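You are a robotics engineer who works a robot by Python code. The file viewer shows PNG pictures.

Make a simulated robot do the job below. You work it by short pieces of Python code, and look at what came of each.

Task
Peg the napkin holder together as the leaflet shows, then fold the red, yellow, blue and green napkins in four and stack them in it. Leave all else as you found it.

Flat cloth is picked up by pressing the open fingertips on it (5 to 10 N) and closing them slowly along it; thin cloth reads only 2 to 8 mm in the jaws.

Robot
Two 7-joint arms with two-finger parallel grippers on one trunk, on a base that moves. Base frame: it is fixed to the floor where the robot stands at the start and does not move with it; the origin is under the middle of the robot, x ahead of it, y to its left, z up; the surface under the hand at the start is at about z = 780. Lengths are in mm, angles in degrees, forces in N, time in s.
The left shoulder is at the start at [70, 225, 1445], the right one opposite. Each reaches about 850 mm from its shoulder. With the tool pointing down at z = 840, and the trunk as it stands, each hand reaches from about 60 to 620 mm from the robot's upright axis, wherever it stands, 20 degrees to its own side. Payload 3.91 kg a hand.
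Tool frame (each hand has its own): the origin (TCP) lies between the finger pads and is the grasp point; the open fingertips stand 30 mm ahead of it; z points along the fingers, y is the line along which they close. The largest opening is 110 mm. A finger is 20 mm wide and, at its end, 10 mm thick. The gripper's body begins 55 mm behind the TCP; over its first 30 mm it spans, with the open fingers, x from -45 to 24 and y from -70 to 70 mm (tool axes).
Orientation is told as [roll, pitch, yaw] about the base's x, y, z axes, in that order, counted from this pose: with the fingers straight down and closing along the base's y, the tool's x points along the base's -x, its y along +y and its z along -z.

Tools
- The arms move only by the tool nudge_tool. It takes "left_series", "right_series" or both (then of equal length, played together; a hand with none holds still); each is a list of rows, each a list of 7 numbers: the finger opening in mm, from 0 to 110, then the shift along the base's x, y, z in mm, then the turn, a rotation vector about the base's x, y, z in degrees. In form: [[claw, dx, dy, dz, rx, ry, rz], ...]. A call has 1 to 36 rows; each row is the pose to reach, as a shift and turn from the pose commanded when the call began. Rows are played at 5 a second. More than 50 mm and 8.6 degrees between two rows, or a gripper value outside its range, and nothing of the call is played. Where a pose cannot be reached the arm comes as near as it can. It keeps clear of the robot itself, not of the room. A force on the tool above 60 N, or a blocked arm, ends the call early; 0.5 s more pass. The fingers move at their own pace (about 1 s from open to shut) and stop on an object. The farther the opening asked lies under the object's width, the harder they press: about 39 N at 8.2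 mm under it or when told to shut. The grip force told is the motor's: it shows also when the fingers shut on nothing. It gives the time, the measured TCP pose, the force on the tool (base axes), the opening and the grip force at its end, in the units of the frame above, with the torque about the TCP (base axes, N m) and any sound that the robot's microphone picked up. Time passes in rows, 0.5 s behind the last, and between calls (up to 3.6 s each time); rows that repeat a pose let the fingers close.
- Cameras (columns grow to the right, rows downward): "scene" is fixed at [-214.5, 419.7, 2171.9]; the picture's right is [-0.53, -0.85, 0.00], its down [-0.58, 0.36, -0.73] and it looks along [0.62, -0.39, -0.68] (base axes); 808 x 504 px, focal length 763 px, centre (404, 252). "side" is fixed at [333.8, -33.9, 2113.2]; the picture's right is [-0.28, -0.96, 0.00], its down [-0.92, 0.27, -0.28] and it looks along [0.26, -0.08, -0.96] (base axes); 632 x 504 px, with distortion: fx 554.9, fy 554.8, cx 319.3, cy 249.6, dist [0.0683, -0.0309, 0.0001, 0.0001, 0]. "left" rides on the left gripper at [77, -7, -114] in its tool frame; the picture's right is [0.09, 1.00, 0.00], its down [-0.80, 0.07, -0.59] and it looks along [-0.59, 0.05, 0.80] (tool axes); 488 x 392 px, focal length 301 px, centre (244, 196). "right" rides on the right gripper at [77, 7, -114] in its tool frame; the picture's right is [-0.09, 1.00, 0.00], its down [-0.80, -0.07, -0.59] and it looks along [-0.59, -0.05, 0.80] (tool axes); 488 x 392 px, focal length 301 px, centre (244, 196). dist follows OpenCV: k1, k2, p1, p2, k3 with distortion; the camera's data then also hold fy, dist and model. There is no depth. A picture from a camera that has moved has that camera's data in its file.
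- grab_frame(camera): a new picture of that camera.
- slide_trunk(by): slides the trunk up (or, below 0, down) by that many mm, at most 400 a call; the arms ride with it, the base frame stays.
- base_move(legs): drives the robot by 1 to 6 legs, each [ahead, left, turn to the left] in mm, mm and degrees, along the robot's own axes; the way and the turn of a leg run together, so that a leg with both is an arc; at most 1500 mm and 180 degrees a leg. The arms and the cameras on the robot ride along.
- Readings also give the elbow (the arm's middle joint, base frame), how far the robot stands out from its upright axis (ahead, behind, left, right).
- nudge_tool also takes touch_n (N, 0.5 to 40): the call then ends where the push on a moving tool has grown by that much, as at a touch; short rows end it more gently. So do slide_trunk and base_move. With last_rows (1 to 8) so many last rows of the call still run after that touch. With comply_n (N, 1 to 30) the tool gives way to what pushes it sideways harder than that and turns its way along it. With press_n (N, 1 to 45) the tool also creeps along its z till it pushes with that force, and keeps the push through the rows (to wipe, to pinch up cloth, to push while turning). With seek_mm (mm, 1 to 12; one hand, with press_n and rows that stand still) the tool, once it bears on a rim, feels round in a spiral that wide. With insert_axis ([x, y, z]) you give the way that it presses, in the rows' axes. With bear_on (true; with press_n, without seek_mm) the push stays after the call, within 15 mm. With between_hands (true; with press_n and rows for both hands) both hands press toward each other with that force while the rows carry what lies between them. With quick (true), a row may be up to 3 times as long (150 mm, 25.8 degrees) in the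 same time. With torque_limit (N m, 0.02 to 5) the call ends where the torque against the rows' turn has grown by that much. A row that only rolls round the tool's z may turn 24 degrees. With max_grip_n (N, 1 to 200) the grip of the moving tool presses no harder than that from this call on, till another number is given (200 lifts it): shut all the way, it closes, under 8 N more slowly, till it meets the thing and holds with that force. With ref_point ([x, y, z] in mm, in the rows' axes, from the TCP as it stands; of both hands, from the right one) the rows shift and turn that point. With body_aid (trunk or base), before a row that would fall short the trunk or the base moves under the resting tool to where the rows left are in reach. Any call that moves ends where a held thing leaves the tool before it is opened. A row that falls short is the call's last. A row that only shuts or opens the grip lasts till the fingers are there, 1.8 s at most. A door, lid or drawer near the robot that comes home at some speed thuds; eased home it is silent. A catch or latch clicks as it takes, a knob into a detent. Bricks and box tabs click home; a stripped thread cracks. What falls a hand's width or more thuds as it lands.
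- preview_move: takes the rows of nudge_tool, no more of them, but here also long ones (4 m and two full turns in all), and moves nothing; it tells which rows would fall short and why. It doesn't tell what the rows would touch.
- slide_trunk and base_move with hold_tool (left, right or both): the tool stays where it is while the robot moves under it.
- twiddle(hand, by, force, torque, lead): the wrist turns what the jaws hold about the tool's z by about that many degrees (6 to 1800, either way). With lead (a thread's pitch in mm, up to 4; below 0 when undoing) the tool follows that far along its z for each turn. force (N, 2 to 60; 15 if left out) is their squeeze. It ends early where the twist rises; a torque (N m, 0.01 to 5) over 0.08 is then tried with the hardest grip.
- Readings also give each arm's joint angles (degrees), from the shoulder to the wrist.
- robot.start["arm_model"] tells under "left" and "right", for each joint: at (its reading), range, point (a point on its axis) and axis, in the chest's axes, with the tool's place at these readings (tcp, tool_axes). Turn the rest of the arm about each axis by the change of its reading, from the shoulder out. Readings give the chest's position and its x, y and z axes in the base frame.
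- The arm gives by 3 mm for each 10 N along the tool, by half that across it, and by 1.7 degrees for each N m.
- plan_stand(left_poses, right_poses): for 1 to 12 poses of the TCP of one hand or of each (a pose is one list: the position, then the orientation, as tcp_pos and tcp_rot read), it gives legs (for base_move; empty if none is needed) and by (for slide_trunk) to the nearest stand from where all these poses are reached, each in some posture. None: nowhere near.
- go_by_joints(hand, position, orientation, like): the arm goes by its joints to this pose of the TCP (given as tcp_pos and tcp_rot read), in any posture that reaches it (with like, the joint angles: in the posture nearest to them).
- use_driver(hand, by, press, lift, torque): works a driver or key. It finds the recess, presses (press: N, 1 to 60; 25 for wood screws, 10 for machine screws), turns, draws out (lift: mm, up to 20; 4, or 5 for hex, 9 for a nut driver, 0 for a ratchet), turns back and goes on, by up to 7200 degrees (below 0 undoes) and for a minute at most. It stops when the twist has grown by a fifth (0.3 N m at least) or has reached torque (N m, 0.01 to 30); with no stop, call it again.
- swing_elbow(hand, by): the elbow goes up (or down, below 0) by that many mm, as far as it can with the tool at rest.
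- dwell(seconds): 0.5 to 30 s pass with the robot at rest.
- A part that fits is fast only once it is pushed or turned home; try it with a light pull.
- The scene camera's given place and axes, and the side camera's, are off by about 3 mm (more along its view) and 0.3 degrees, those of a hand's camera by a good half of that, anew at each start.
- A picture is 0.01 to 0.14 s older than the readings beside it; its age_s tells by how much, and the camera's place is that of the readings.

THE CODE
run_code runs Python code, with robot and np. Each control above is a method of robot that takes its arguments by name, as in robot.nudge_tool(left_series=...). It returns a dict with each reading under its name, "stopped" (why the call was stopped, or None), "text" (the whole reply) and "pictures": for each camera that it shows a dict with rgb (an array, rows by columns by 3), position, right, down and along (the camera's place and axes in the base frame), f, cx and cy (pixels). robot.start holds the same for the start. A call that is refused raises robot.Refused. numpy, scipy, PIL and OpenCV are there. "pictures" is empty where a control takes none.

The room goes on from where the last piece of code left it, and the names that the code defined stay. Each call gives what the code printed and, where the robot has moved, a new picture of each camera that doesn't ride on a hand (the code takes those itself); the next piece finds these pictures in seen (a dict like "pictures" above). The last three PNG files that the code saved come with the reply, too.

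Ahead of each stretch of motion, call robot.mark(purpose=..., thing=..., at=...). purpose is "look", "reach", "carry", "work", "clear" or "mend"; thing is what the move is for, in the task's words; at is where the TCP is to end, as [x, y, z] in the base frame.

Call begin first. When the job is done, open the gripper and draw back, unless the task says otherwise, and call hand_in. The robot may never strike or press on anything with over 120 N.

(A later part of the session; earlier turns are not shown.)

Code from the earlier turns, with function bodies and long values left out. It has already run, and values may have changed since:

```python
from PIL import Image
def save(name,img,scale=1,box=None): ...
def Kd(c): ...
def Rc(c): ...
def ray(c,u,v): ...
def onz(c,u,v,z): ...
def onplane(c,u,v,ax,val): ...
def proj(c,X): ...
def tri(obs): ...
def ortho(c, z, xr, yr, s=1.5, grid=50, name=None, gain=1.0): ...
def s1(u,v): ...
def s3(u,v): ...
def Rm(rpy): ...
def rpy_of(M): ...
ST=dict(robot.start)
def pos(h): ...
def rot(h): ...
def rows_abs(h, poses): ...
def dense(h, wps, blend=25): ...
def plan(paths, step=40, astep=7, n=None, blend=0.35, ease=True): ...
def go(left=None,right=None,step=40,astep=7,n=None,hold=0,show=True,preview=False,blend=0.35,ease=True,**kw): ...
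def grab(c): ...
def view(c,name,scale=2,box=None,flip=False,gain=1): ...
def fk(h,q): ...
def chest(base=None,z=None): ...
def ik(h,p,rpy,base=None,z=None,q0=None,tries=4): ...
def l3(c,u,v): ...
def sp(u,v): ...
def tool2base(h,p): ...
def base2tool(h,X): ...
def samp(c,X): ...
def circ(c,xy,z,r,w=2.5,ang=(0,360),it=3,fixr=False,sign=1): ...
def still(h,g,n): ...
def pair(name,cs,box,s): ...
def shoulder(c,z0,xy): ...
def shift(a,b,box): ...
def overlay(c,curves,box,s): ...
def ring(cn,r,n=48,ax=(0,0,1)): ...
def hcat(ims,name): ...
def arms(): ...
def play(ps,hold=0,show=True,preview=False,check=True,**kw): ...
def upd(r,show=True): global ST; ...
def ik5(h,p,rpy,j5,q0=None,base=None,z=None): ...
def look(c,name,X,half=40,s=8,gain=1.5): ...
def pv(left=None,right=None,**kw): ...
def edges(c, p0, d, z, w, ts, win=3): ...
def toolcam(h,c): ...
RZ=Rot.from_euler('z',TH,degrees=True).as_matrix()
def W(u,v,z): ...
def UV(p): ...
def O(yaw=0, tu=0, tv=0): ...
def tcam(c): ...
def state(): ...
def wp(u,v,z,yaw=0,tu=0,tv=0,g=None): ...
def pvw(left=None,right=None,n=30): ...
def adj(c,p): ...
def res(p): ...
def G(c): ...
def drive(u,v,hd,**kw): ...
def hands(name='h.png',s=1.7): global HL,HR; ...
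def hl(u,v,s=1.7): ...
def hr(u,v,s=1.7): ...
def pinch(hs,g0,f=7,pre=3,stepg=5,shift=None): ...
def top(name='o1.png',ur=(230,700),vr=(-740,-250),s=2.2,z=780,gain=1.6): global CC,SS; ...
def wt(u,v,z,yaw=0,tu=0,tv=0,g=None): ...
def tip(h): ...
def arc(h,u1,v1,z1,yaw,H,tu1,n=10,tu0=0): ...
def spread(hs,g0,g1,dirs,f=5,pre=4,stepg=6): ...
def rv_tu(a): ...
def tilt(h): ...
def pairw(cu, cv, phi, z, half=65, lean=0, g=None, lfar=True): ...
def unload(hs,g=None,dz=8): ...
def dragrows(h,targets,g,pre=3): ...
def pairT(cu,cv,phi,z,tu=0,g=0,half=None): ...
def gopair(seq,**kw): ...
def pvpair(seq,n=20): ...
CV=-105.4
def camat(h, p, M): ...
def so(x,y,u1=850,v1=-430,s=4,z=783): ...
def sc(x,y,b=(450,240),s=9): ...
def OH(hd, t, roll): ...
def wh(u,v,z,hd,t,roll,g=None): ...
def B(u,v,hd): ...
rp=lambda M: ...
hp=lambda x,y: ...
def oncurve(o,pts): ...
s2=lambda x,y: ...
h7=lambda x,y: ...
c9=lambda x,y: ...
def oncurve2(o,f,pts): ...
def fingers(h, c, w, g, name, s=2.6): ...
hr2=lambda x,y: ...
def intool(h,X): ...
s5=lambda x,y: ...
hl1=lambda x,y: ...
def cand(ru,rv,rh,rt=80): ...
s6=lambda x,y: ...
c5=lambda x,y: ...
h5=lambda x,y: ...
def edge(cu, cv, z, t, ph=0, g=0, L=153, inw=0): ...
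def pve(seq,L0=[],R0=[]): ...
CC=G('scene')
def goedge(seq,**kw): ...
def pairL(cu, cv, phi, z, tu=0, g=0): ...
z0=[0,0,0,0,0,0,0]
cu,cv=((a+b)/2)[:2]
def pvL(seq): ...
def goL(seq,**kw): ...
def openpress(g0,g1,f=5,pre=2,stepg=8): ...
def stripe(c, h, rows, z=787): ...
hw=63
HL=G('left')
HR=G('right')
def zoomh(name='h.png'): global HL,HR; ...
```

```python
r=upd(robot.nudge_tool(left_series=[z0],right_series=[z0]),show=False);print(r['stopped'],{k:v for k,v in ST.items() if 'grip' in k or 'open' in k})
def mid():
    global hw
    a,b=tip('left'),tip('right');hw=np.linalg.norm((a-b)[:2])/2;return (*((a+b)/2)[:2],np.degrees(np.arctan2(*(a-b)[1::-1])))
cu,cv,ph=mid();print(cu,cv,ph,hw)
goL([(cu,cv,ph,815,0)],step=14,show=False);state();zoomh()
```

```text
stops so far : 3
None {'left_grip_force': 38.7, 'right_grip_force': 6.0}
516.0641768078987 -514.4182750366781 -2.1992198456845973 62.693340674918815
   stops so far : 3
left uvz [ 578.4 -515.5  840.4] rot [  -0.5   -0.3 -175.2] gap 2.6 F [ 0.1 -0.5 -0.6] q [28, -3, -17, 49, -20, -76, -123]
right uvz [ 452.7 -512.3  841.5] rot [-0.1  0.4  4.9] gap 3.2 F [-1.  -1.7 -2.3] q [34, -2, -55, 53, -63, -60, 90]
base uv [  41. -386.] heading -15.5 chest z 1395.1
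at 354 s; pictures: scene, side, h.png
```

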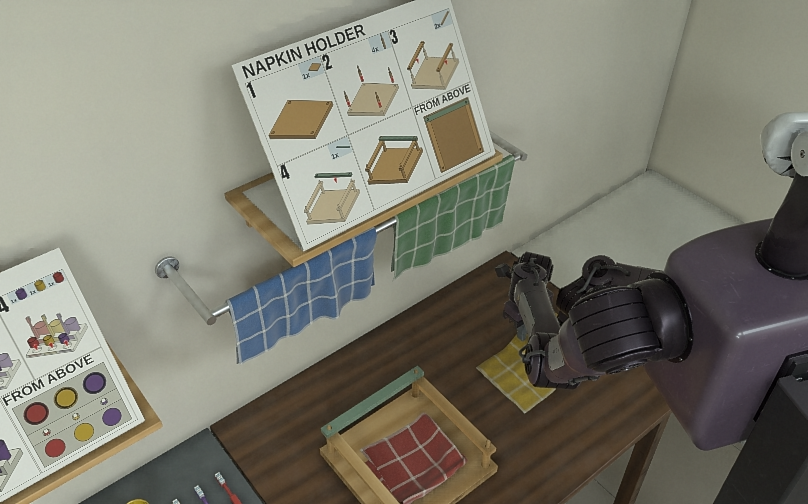

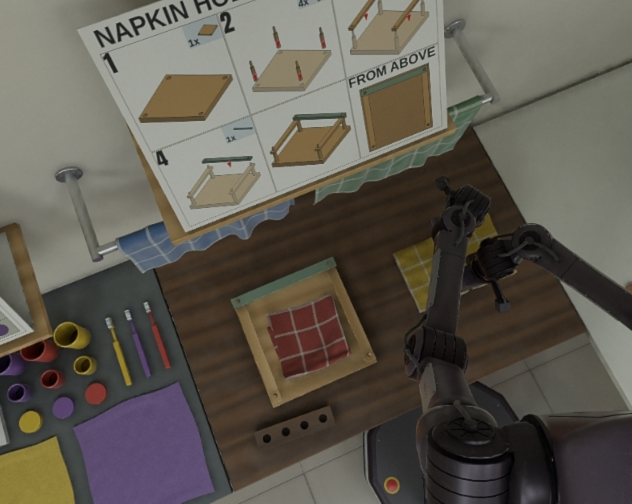

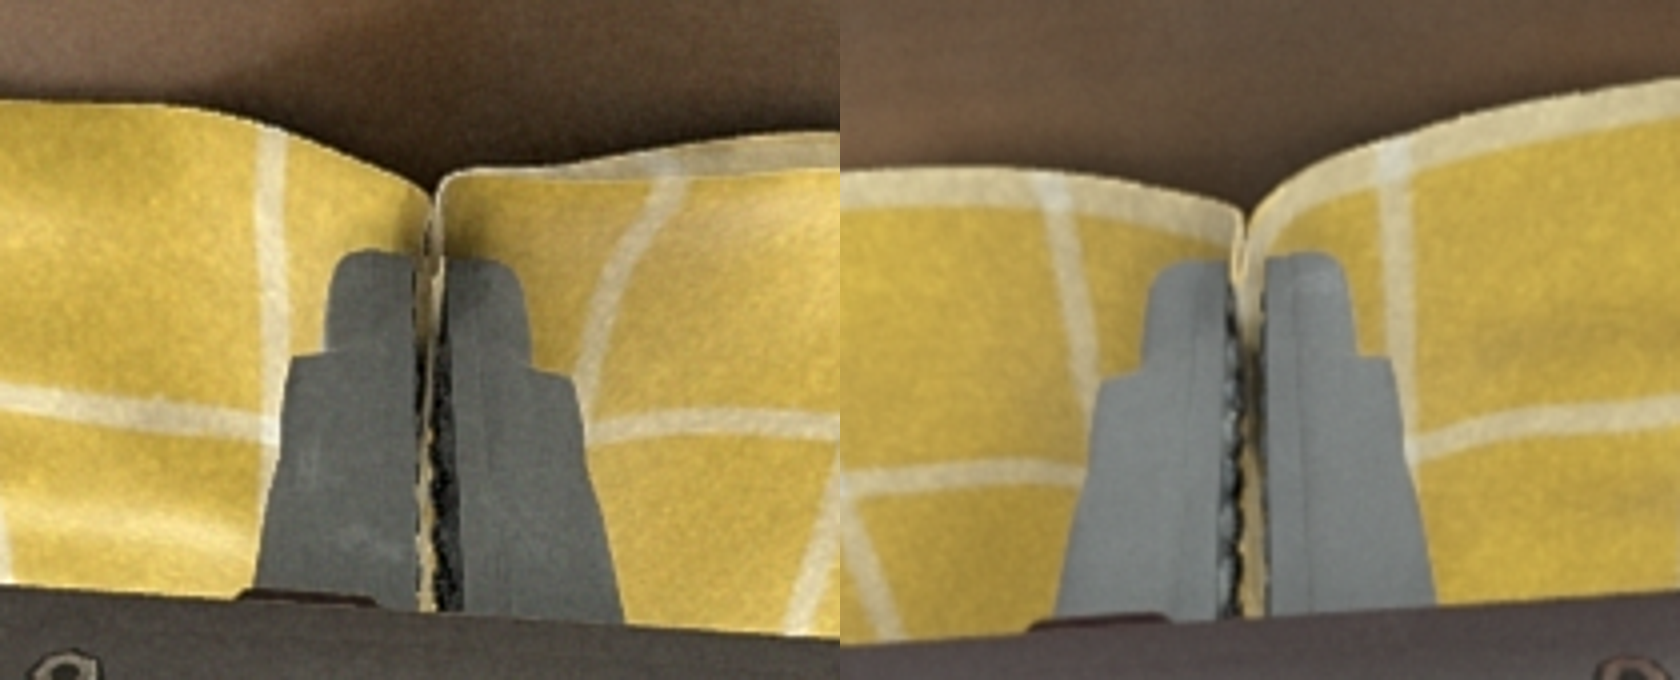

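```python
def pairR(cu,cv,phi,z,t,hd,g=0):
    # pair (left far at phi<90), leaning by t toward heading hd
    c=np.array([np.cos(np.radians(phi)),np.sin(np.radians(phi))]);a=np.array([cu,cv])+hw*c;b=np.array([cu,cv])-hw*c
    return wh(*a,z,hd,t,phi-180-hd,g),wh(*b,z,hd,t,phi-hd,g)
def pvR(seq):
    ps=[pairR(*s) for s in seq];return pvw([p[0] for p in ps],[p[1] for p in ps],36)[:220]
def goR(seq,**kw):
    ps=[pairR(*s) for s in seq];return go(left=[p[0] for p in ps],right=[p[1] for p in ps],**kw)
for zt,tt in[(1005,35),(1050,40)]:
    seq=[(cu,cv,ph,880,0,0),(cu,cv-2,ph+2,935,8,-5),(cu-5,-530,20,975,20,-15),(500,-555,45,zt-10,30,-22.5),(484,-570,67.5,zt,tt,-22.5)]
    print(pvR(seq))
```

```text
every row is in reach
every row is in reach
at 354 s; pictures: scene, side
```

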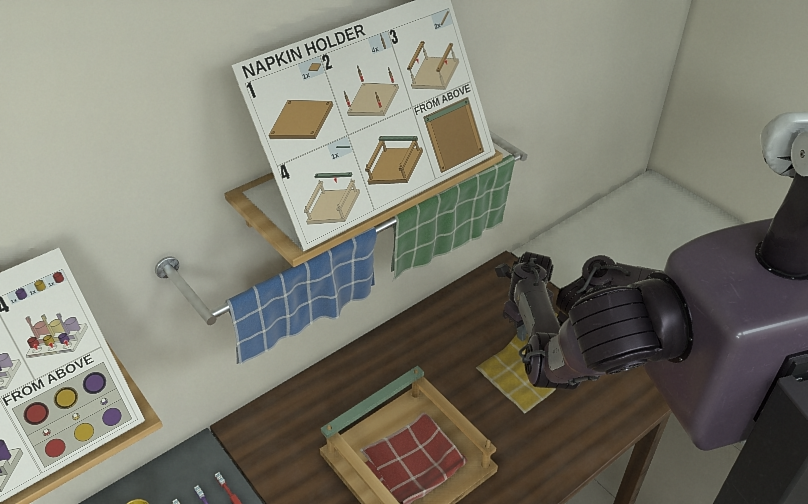

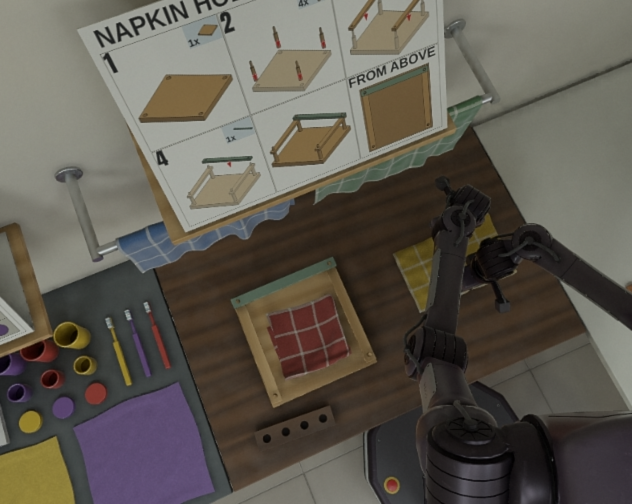

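```python
def pairR(cu,cv,phi,z,t,hd,g=0):
    # rigid pair (left far at phi<90), leaning by t toward heading hd
    out=[]
    for sg,r in((1,phi-180-hd),(-1,phi-hd)):
        M=OH(hd,t,r);x=(RZ.T@M)[:,0];p=np.array([cu,cv,z])+hw*x;out.append((W(*p)-M@np.array([0,0,30.]),M,g))
    return out
print(UV(pairR(cu,cv,ph,880,0,0)[0][0]),UV(pairR(cu,cv,ph,880,0,0)[1][0]))
seq=[(cu,cv,ph,880,0,0),(cu,cv-2,ph+2,935,4,-30),(cu-5,-530,20,985,18,-35),(500,-555,45,1030,30,-28),(484,-570,67.5,1050,38,-22.5)]
print(pvR(seq))
robot.mark(purpose='carry',thing='yellow napkin',at=list(map(float,pairR(*seq[-1])[1][0])))
goR(seq,step=26,astep=6,show=False);state();hands()
```

```text
[ 578.71134001 -516.82408201  910.        ] [ 453.4170136  -512.01246806  910.        ]
every row is in reach
   stops so far : 3
left uvz [ 490.5 -504.8 1074.1] rot [ 3.780e+01  1.000e-01 -1.056e+02] gap 2.6 F [-1.4 -0.2 -1.5] q [16, 30, -52, 122, 10, -85, -43]
right uvz [ 442.8 -620.7 1074. ] rot [-38.1  -0.5  74.1] gap 3.2 F [ 2.  -1.5  1.2] q [16, 24, -40, 120, -44, -86, 0]
base uv [  41. -386.] heading -15.5 chest z 1394.7
at 360 s; pictures: scene, side, h.png
```

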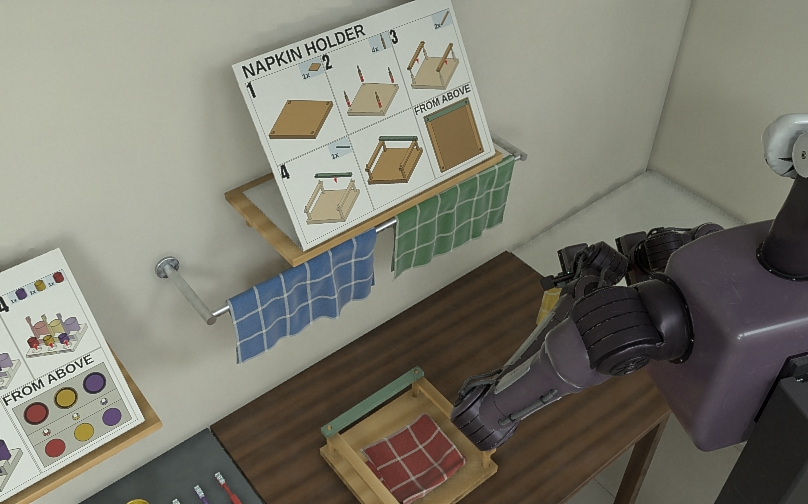

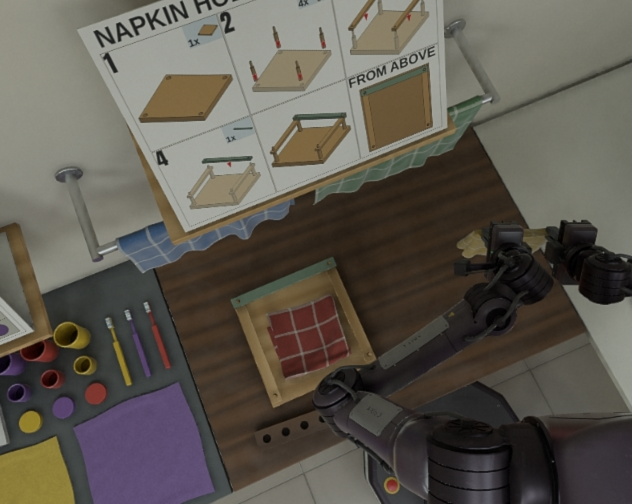

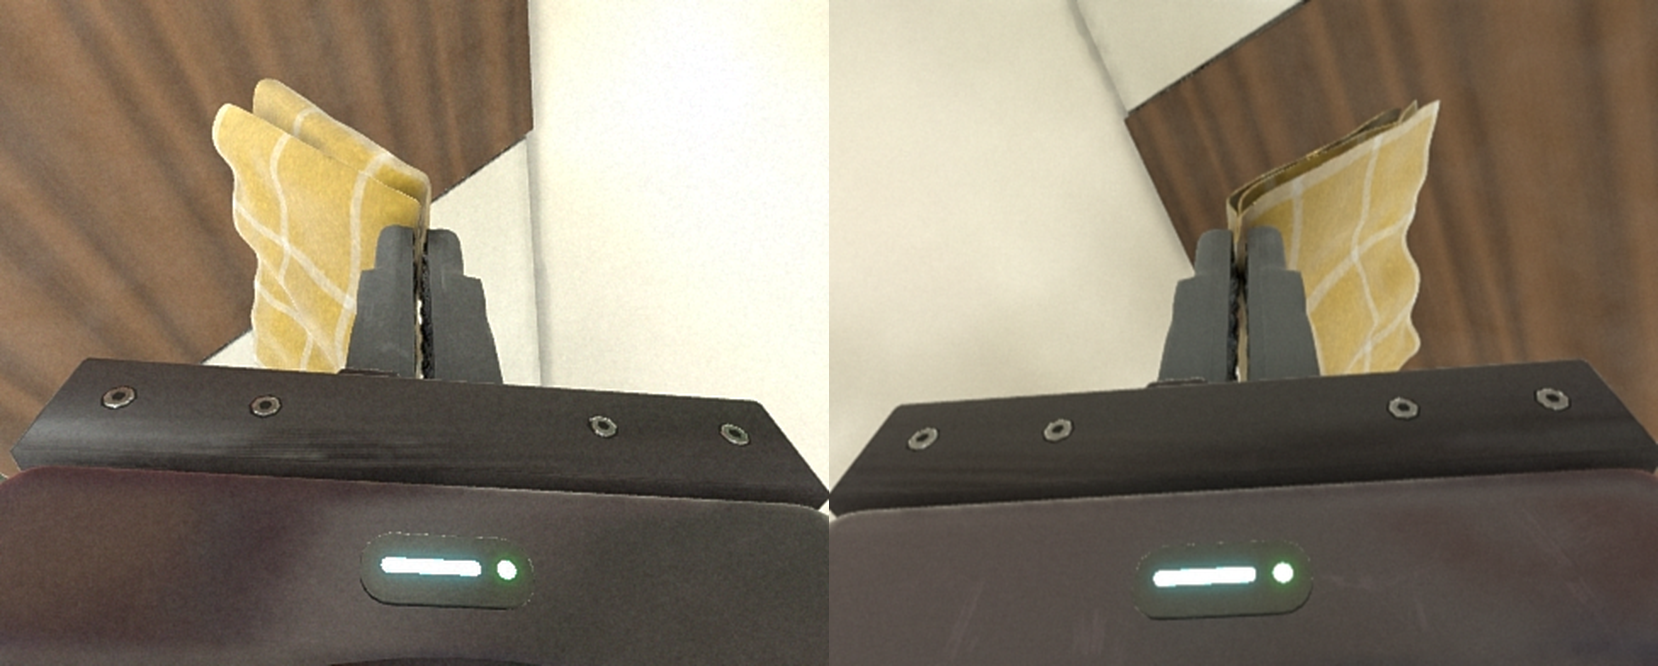

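```python
robot.mark(purpose='carry',thing='yellow napkin',at=list(map(float,pairR(480,CV,90,1050,38,0)[1][0])))
drive(0,-105,0);state();print(mid(),hw)
top('t.png',(300,700),(-300,80),2.6,805,1.6);hands();view(CC,'s.png',5,(300,280,560,504),gain=1.3)
```

```text
stops so far : 3
drive None
left uvz [ 460.4  -29.6 1074.2] rot [ 37.9   0.2 -82.7] gap 2.6 F [ 0.6 -0.9 -1.4] q [16, 30, -52, 122, 10, -85, -43]
right uvz [ 461.  -155.7 1073.6] rot [-37.9  -0.3  97.5] gap 3.2 F [ 2.  -0.9  0.9] q [16, 24, -39, 120, -44, -86, -1]
base uv [ -5. -99.] heading 7.4 chest z 1394.7
(np.float64(479.115805084096), np.float64(-92.45271846646108), np.float64(90.24306567649934)) 63.000370697641394
at 363 s; pictures: scene, side, t.png, h.png, s.png
```

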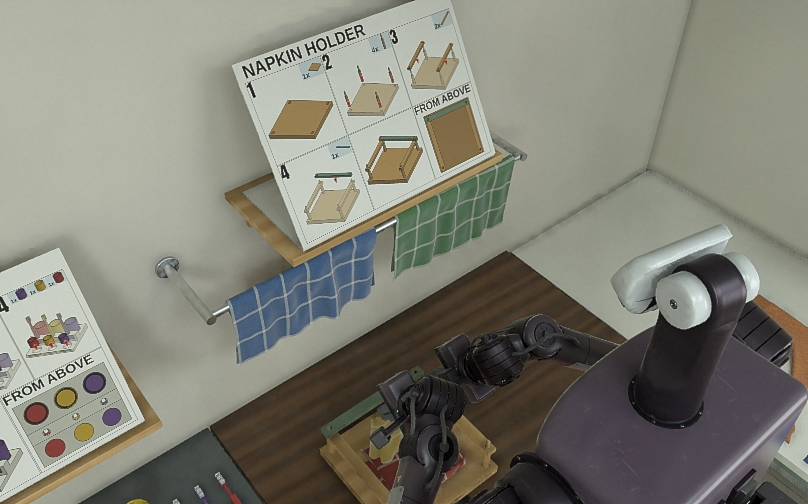

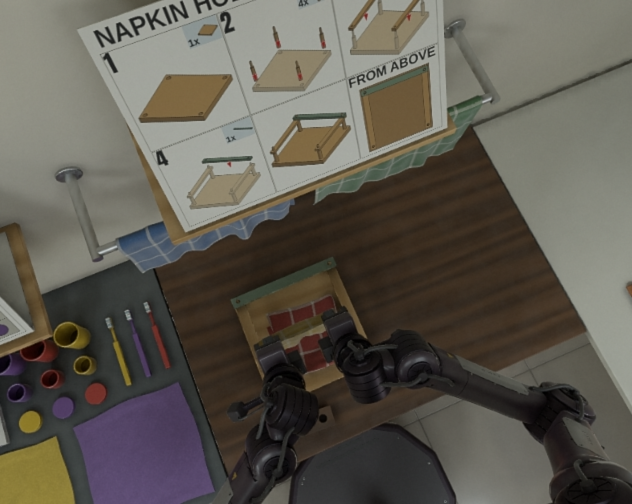

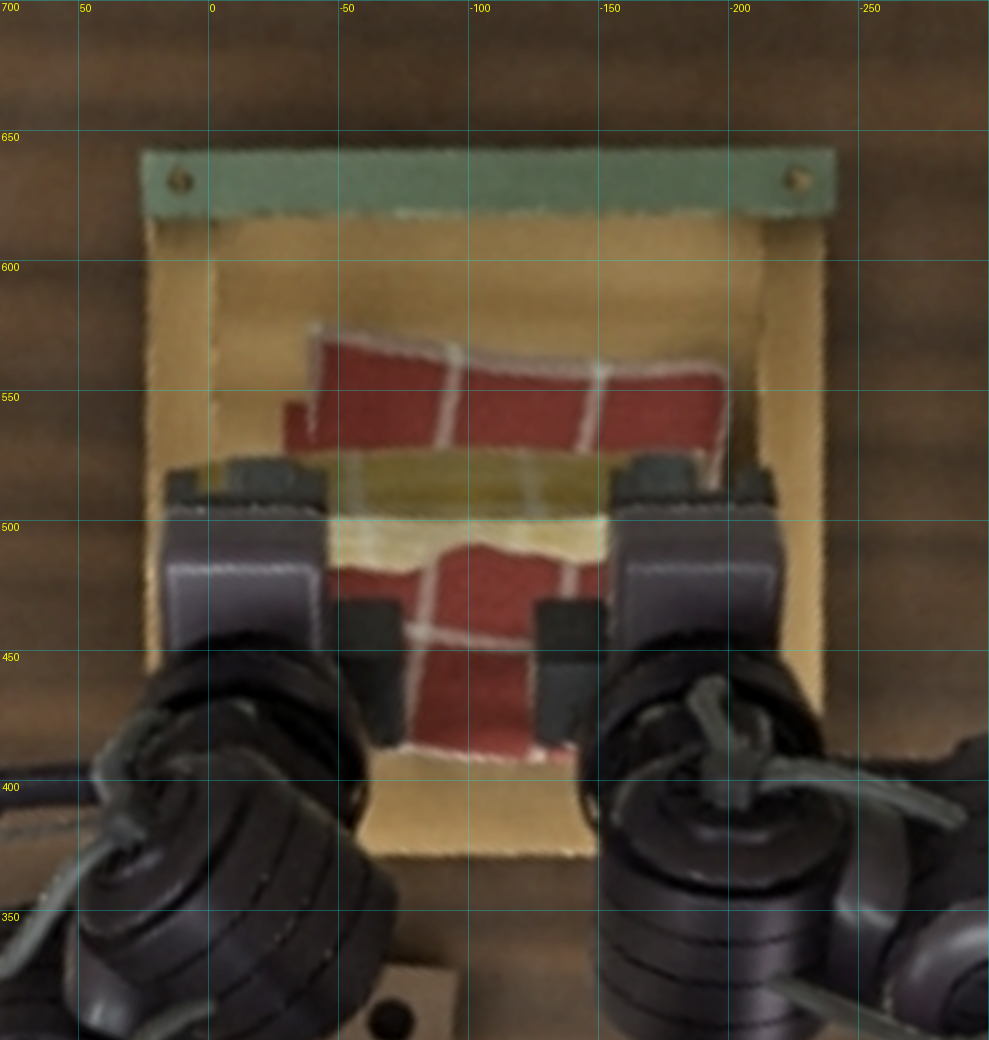

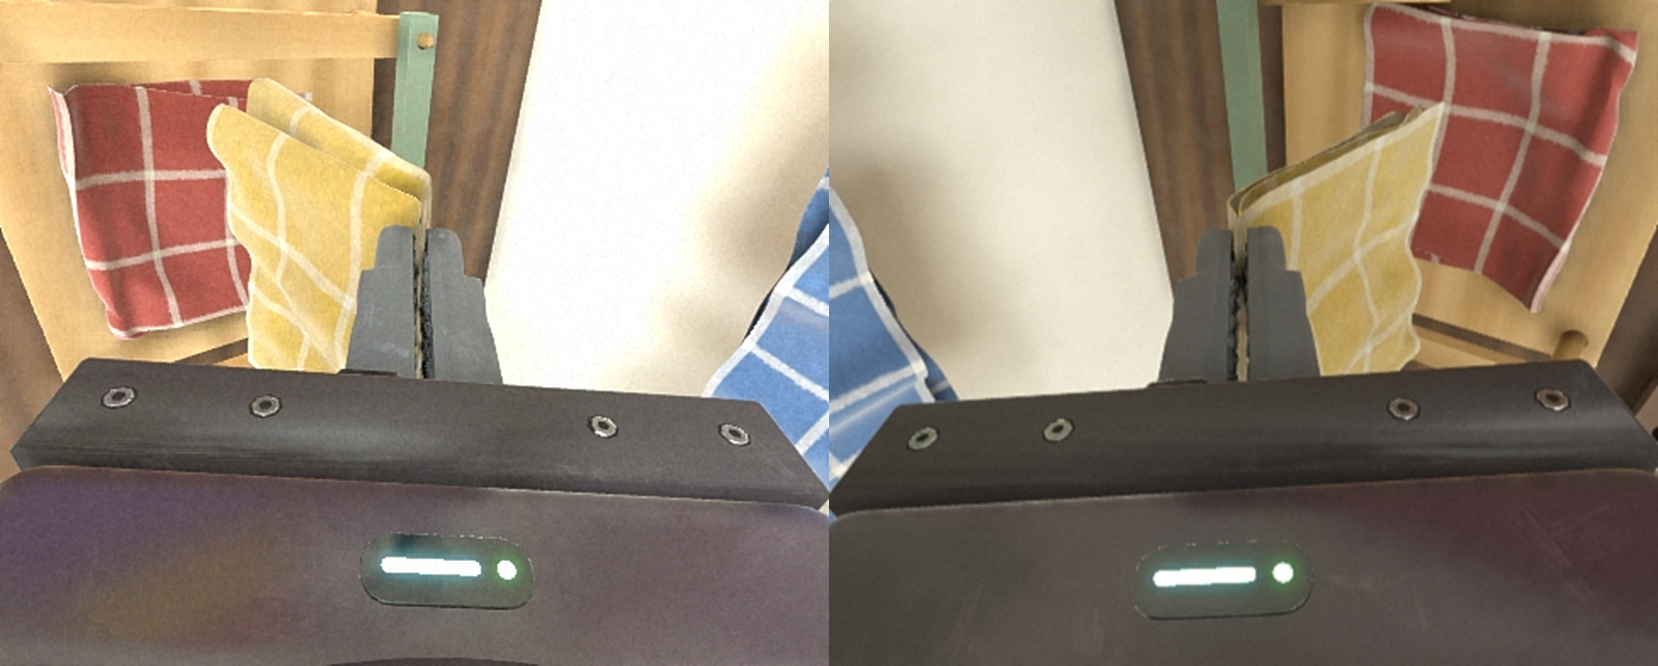

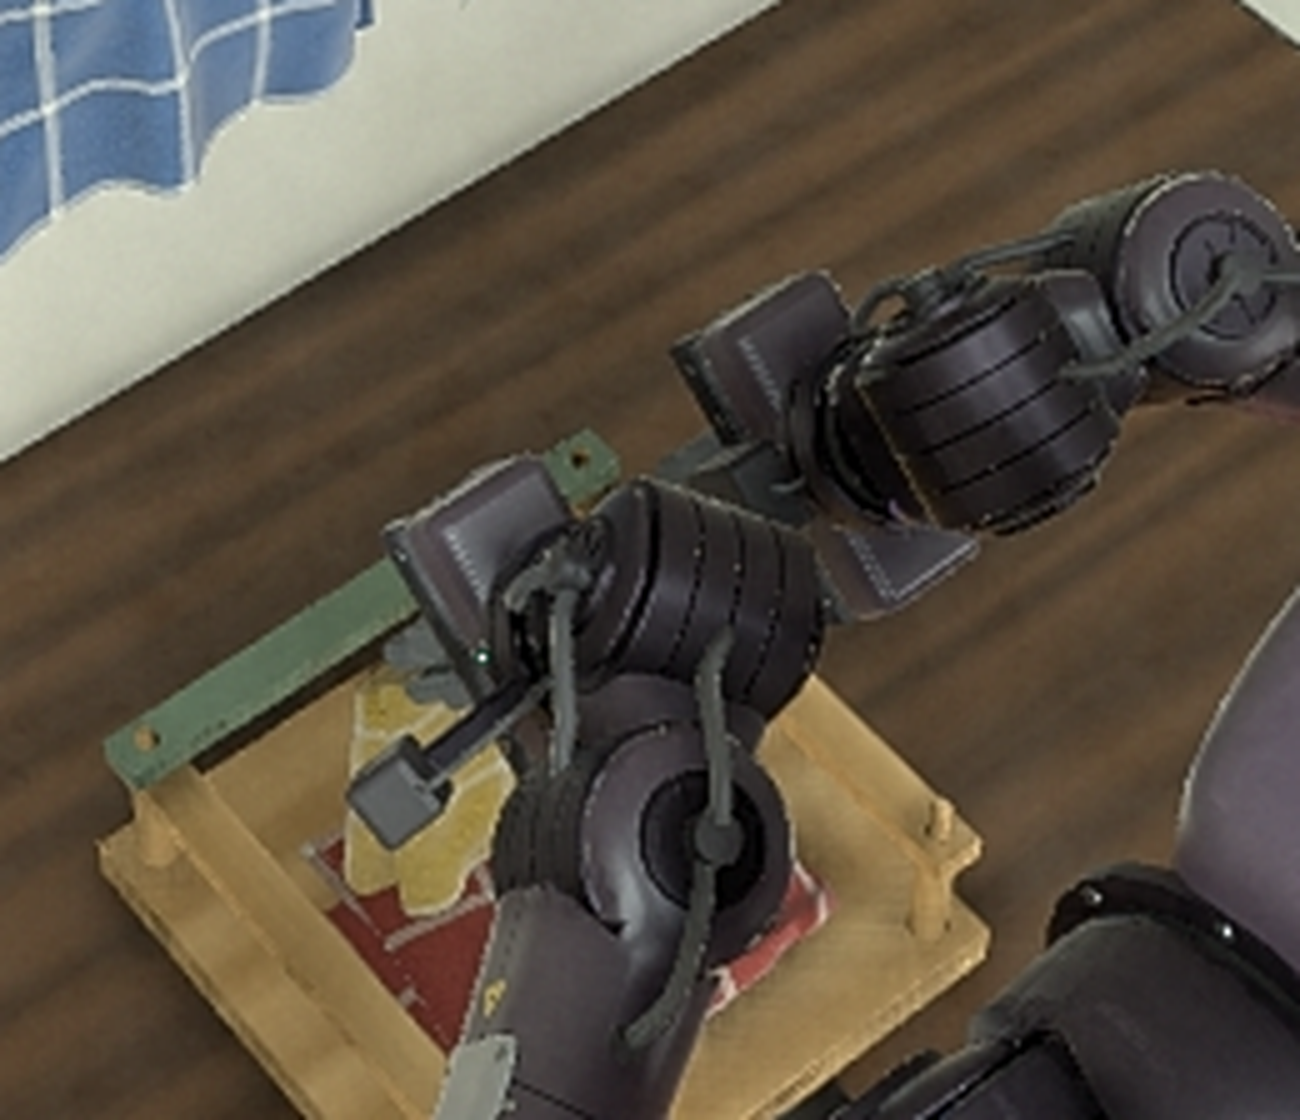

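```python
c5=lambda x,y:(CC,300+x/5,280+y/5);hr1=lambda x,y:(HR,(x-829)/1.7,y/1.7)
print('lower L',tri([hl1(215,108),c5(415,914)]),'upper L',tri([hl1(258,79),c5(355,893)]),tip('left'))
print('lower R',tri([hr1(1444,101),hl1(255,362)]),onz(HR,(1444-829)/1.7,101/1.7,915),tip('right'))
print('red near-left',tri([hl1(49,86),hr1(1535,312)]),'red near-right',tri([hl1(115,337),hr1(1637,33)]),'far right',onz(HR,(1365-829)/1.7,5/1.7,808))
```

```text
lower L (array([467.2, -16.2, 915.5]), [1.3, 1.3]) upper L (array([487.6,  -4.1, 917.1]), [1.0, 1.0]) [ 478.84853964  -29.45291468 1050.52762168]
lower R (array([ 473.4, -170.7,  908.3]), [1.4, 1.4]) [ 469.68530146 -172.51496822  915.        ] [ 479.38307053 -155.45252225 1049.92780195]
red near-left (array([418. , -22.3, 824.7]), [1.6, 1.6]) red near-right (array([ 412.9, -185. ,  817.2]), [1.5, 1.5]) far right [ 565.11008101 -198.38983797  808.        ]
at 363 s; pictures: none, as the robot has not moved
```

```python
hw=62.8;CY=-108
def lay(ue,zs,L=137,cv=-108):
    k=L/137
    pts=[(-13,175,34),(-12,152,33),(-4,138,33),(15,128,34),(40,113,35),(70,89,37),(100,59,39),(122,33,41),(133,16,42)]
    return [(ue-a*k,cv,90,zs+b*k,t,0) for a,b,t in pts]
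seq=[(545,-104,90,1030,36,0)]+lay(572,810)
print(pvR(seq))
robot.mark(purpose='carry',thing='yellow napkin',at=list(map(float,pairR(*seq[-1])[1][0])))
goR(seq[:6],step=17,show=False);state();hands('h0.png')
```

```text
every row is in reach
   stops so far : 3
left uvz [514.4 -46.1 947.7] rot [ 35.   -0.3 -83.1] gap 2.6 F [0.1 0.5 0.9] q [14, 19, -50, 95, 10, -67, -47]
right uvz [ 515.3 -171.   947.6] rot [-34.9  -0.2  97.2] gap 3.2 F [ 1.7 -1.3  0.7] q [29, 31, -62, 97, -20, -65, -6]
base uv [ -5. -99.] heading 7.4 chest z 1394.7
at 367 s; pictures: scene, side, h0.png
```

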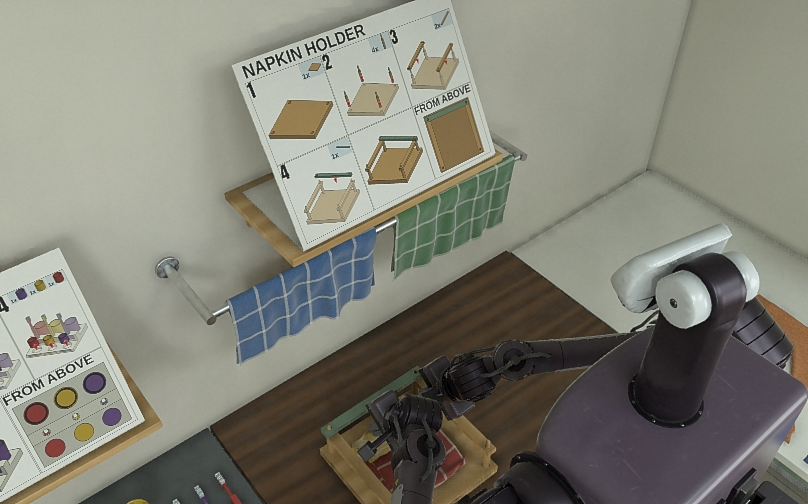

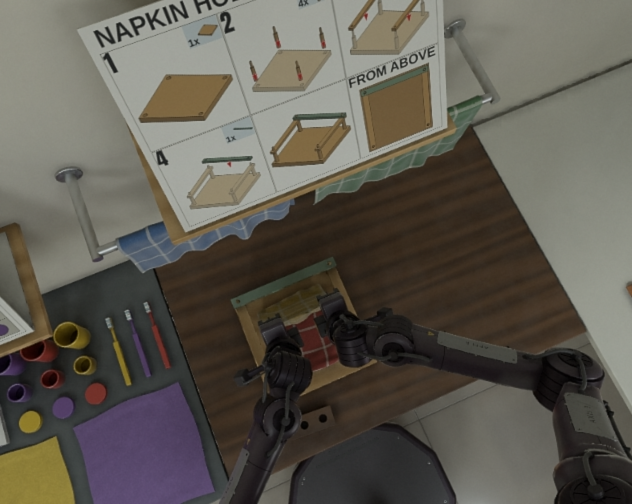

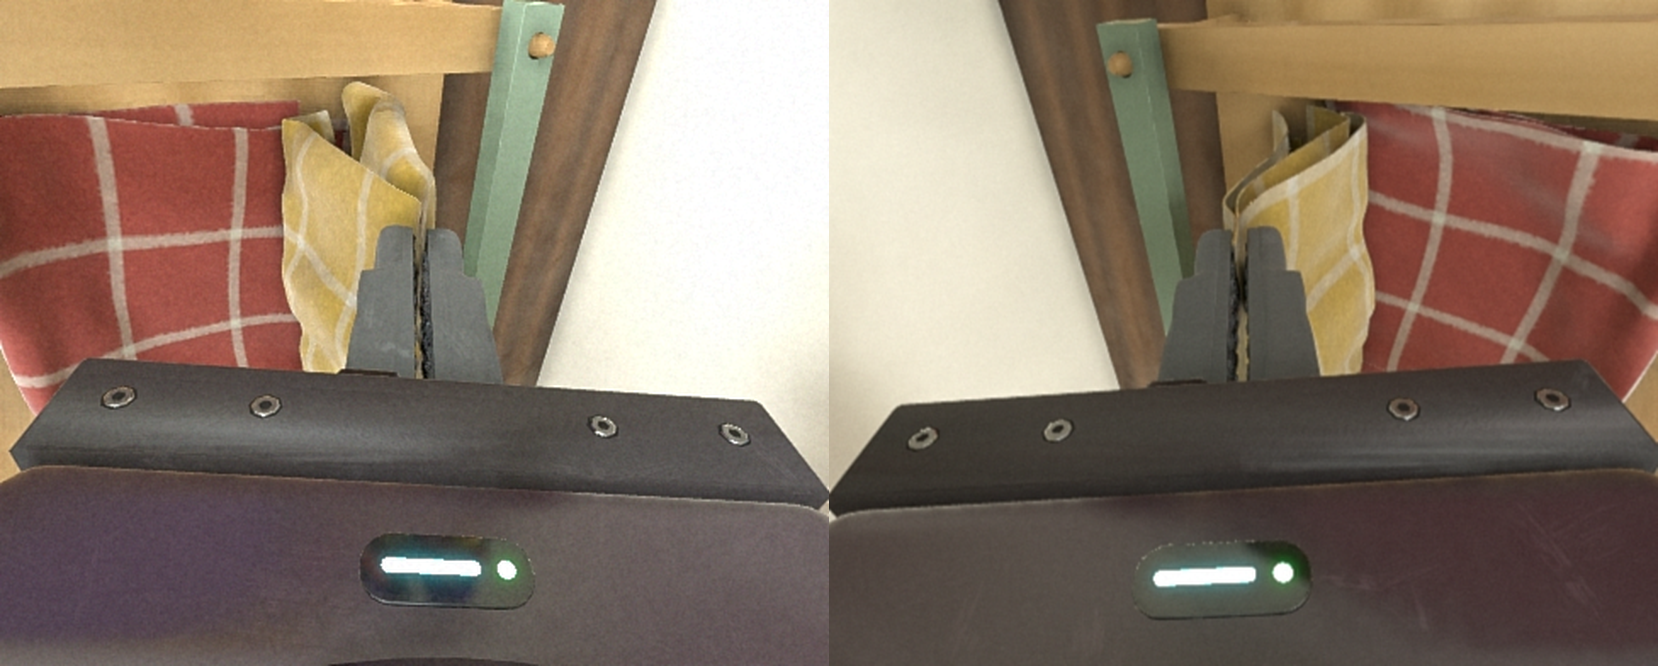

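```python
print('lowerL',onz(HL,329/1.7,111/1.7,812),'upperL',onz(HL,356/1.7,82/1.7,803),'R',onz(HR,(1352-829)/1.7,112/1.7,810),onz(HR,(1313-829)/1.7,105/1.7,805),onz(HR,(1278-829)/1.7,110/1.7,803))
zoomh()
```

```text
lowerL [558.40932327 -30.80934201 812.        ] upperL [577.57788895 -21.0435006  803.        ] R [ 549.38567514 -186.43368479  810.        ] [ 572.09932454 -186.9281385   805.        ] [ 593.36158513 -182.83951952  803.        ]
at 367 s; pictures: h.png
```

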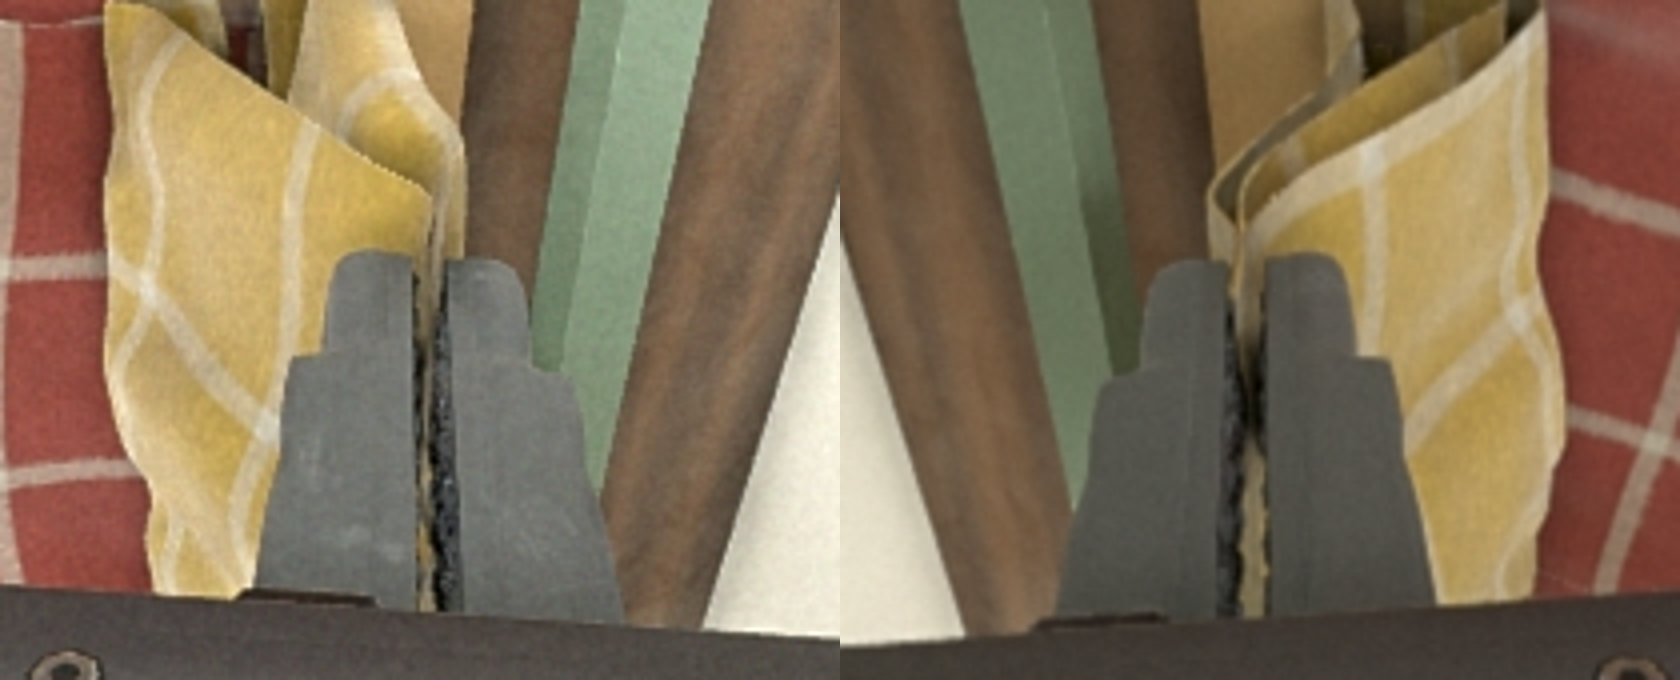

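```python
seq=[(498,CY,90,914,37,0),(466,CY,90,888,39,0),(440,CY,90,856,41,0),(425,CY,90,829,42,0)]
robot.mark(purpose='carry',thing='yellow napkin',at=list(map(float,pairR(*seq[-1])[1][0])))
goR(seq,step=15,show=False);state();top('t.png',(300,700),(-300,80),2.6,815,1.6);hands()
```

```text
stops so far : 3
left uvz [404.7 -45.1 850.9] rot [ 41.9   0.4 -82.6] gap 2.6 F [-0.7 -0.1 -0.3] q [13, 25, -80, 90, 42, -52, -46]
right uvz [ 404.5 -170.2  851.4] rot [-42.2   0.2  96.9] gap 3.2 F [ 3.2 -2.4  1.2] q [39, 31, -110, 94, 29, -62, -9]
base uv [ -5. -99.] heading 7.4 chest z 1395.2
at 370 s; pictures: scene, side, t.png, h.png
```

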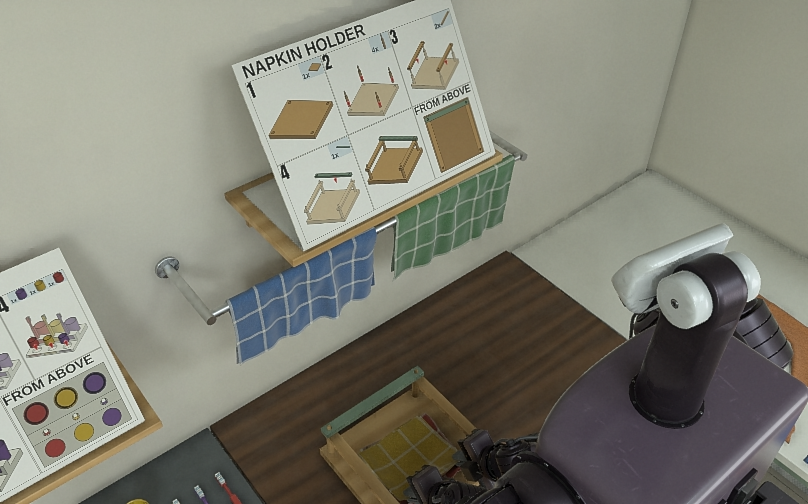

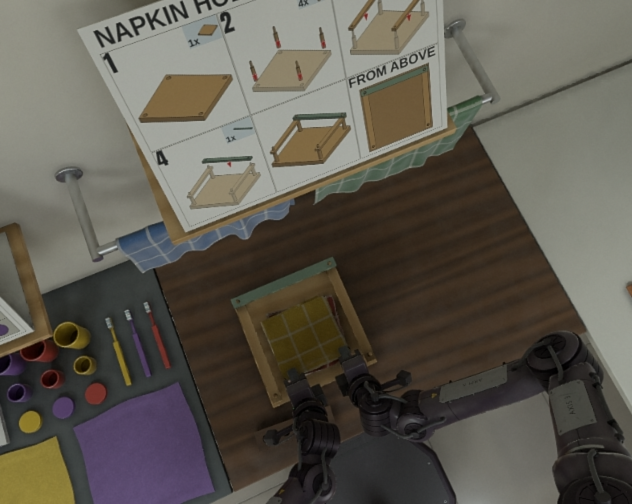

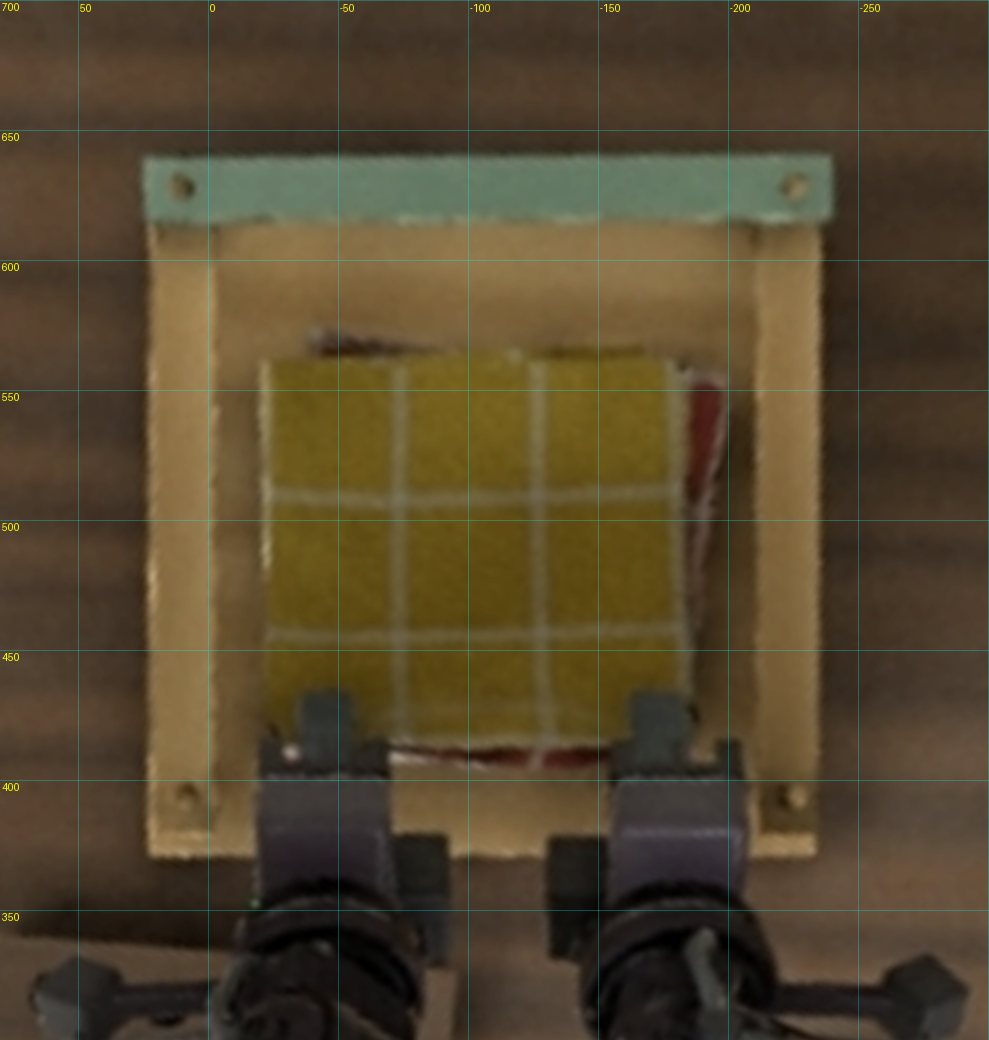

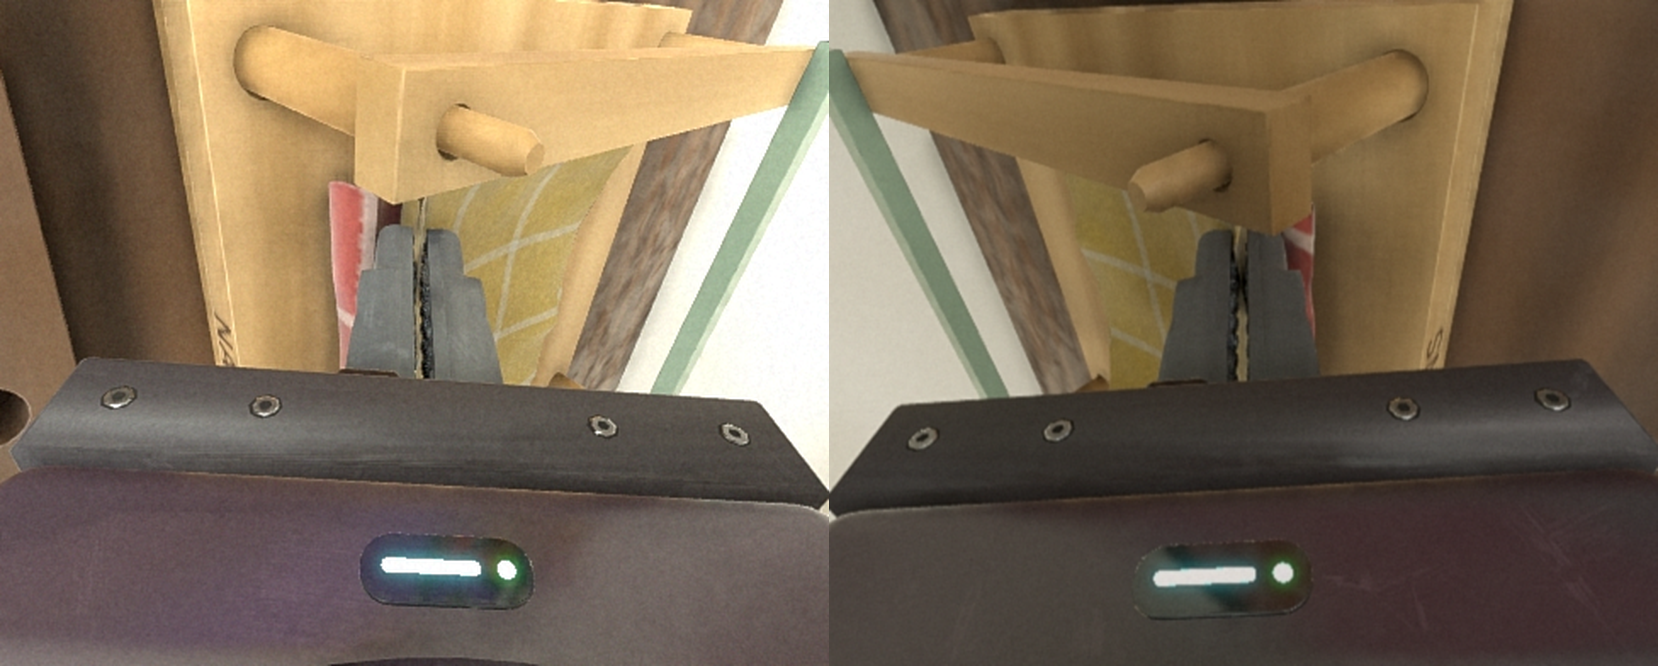

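```python
robot.mark(purpose='clear',thing='yellow napkin',at=list(map(float,pairR(360,CY,90,925,42,0)[1][0])))
goR([(425,CY,90,830,42,0,15)],n=2,show=False)
goR([(396,CY,90,862,42,0,17),(365,CY,90,925,44,0,26)],step=22,show=False);state()
top('t.png',(300,700),(-300,80),2.6,815,1.6);hands()
```

```text
stops so far : 3
   stops so far : 3
left uvz [344.3 -44.4 947.1] rot [ 43.8  -0.5 -83. ] gap 25.6 F [-0.4  0.1 -2.2] q [14, 29, -92, 111, 77, -58, -73]
right uvz [ 344.7 -170.   947. ] rot [-43.5  -0.3  97.3] gap 25.2 F [ 3.1  0.9 -0.1] q [60, 28, -138, 116, 57, -80, -15]
base uv [ -5. -99.] heading 7.4 chest z 1394.4
at 373 s; pictures: scene, side, t.png, h.png
```

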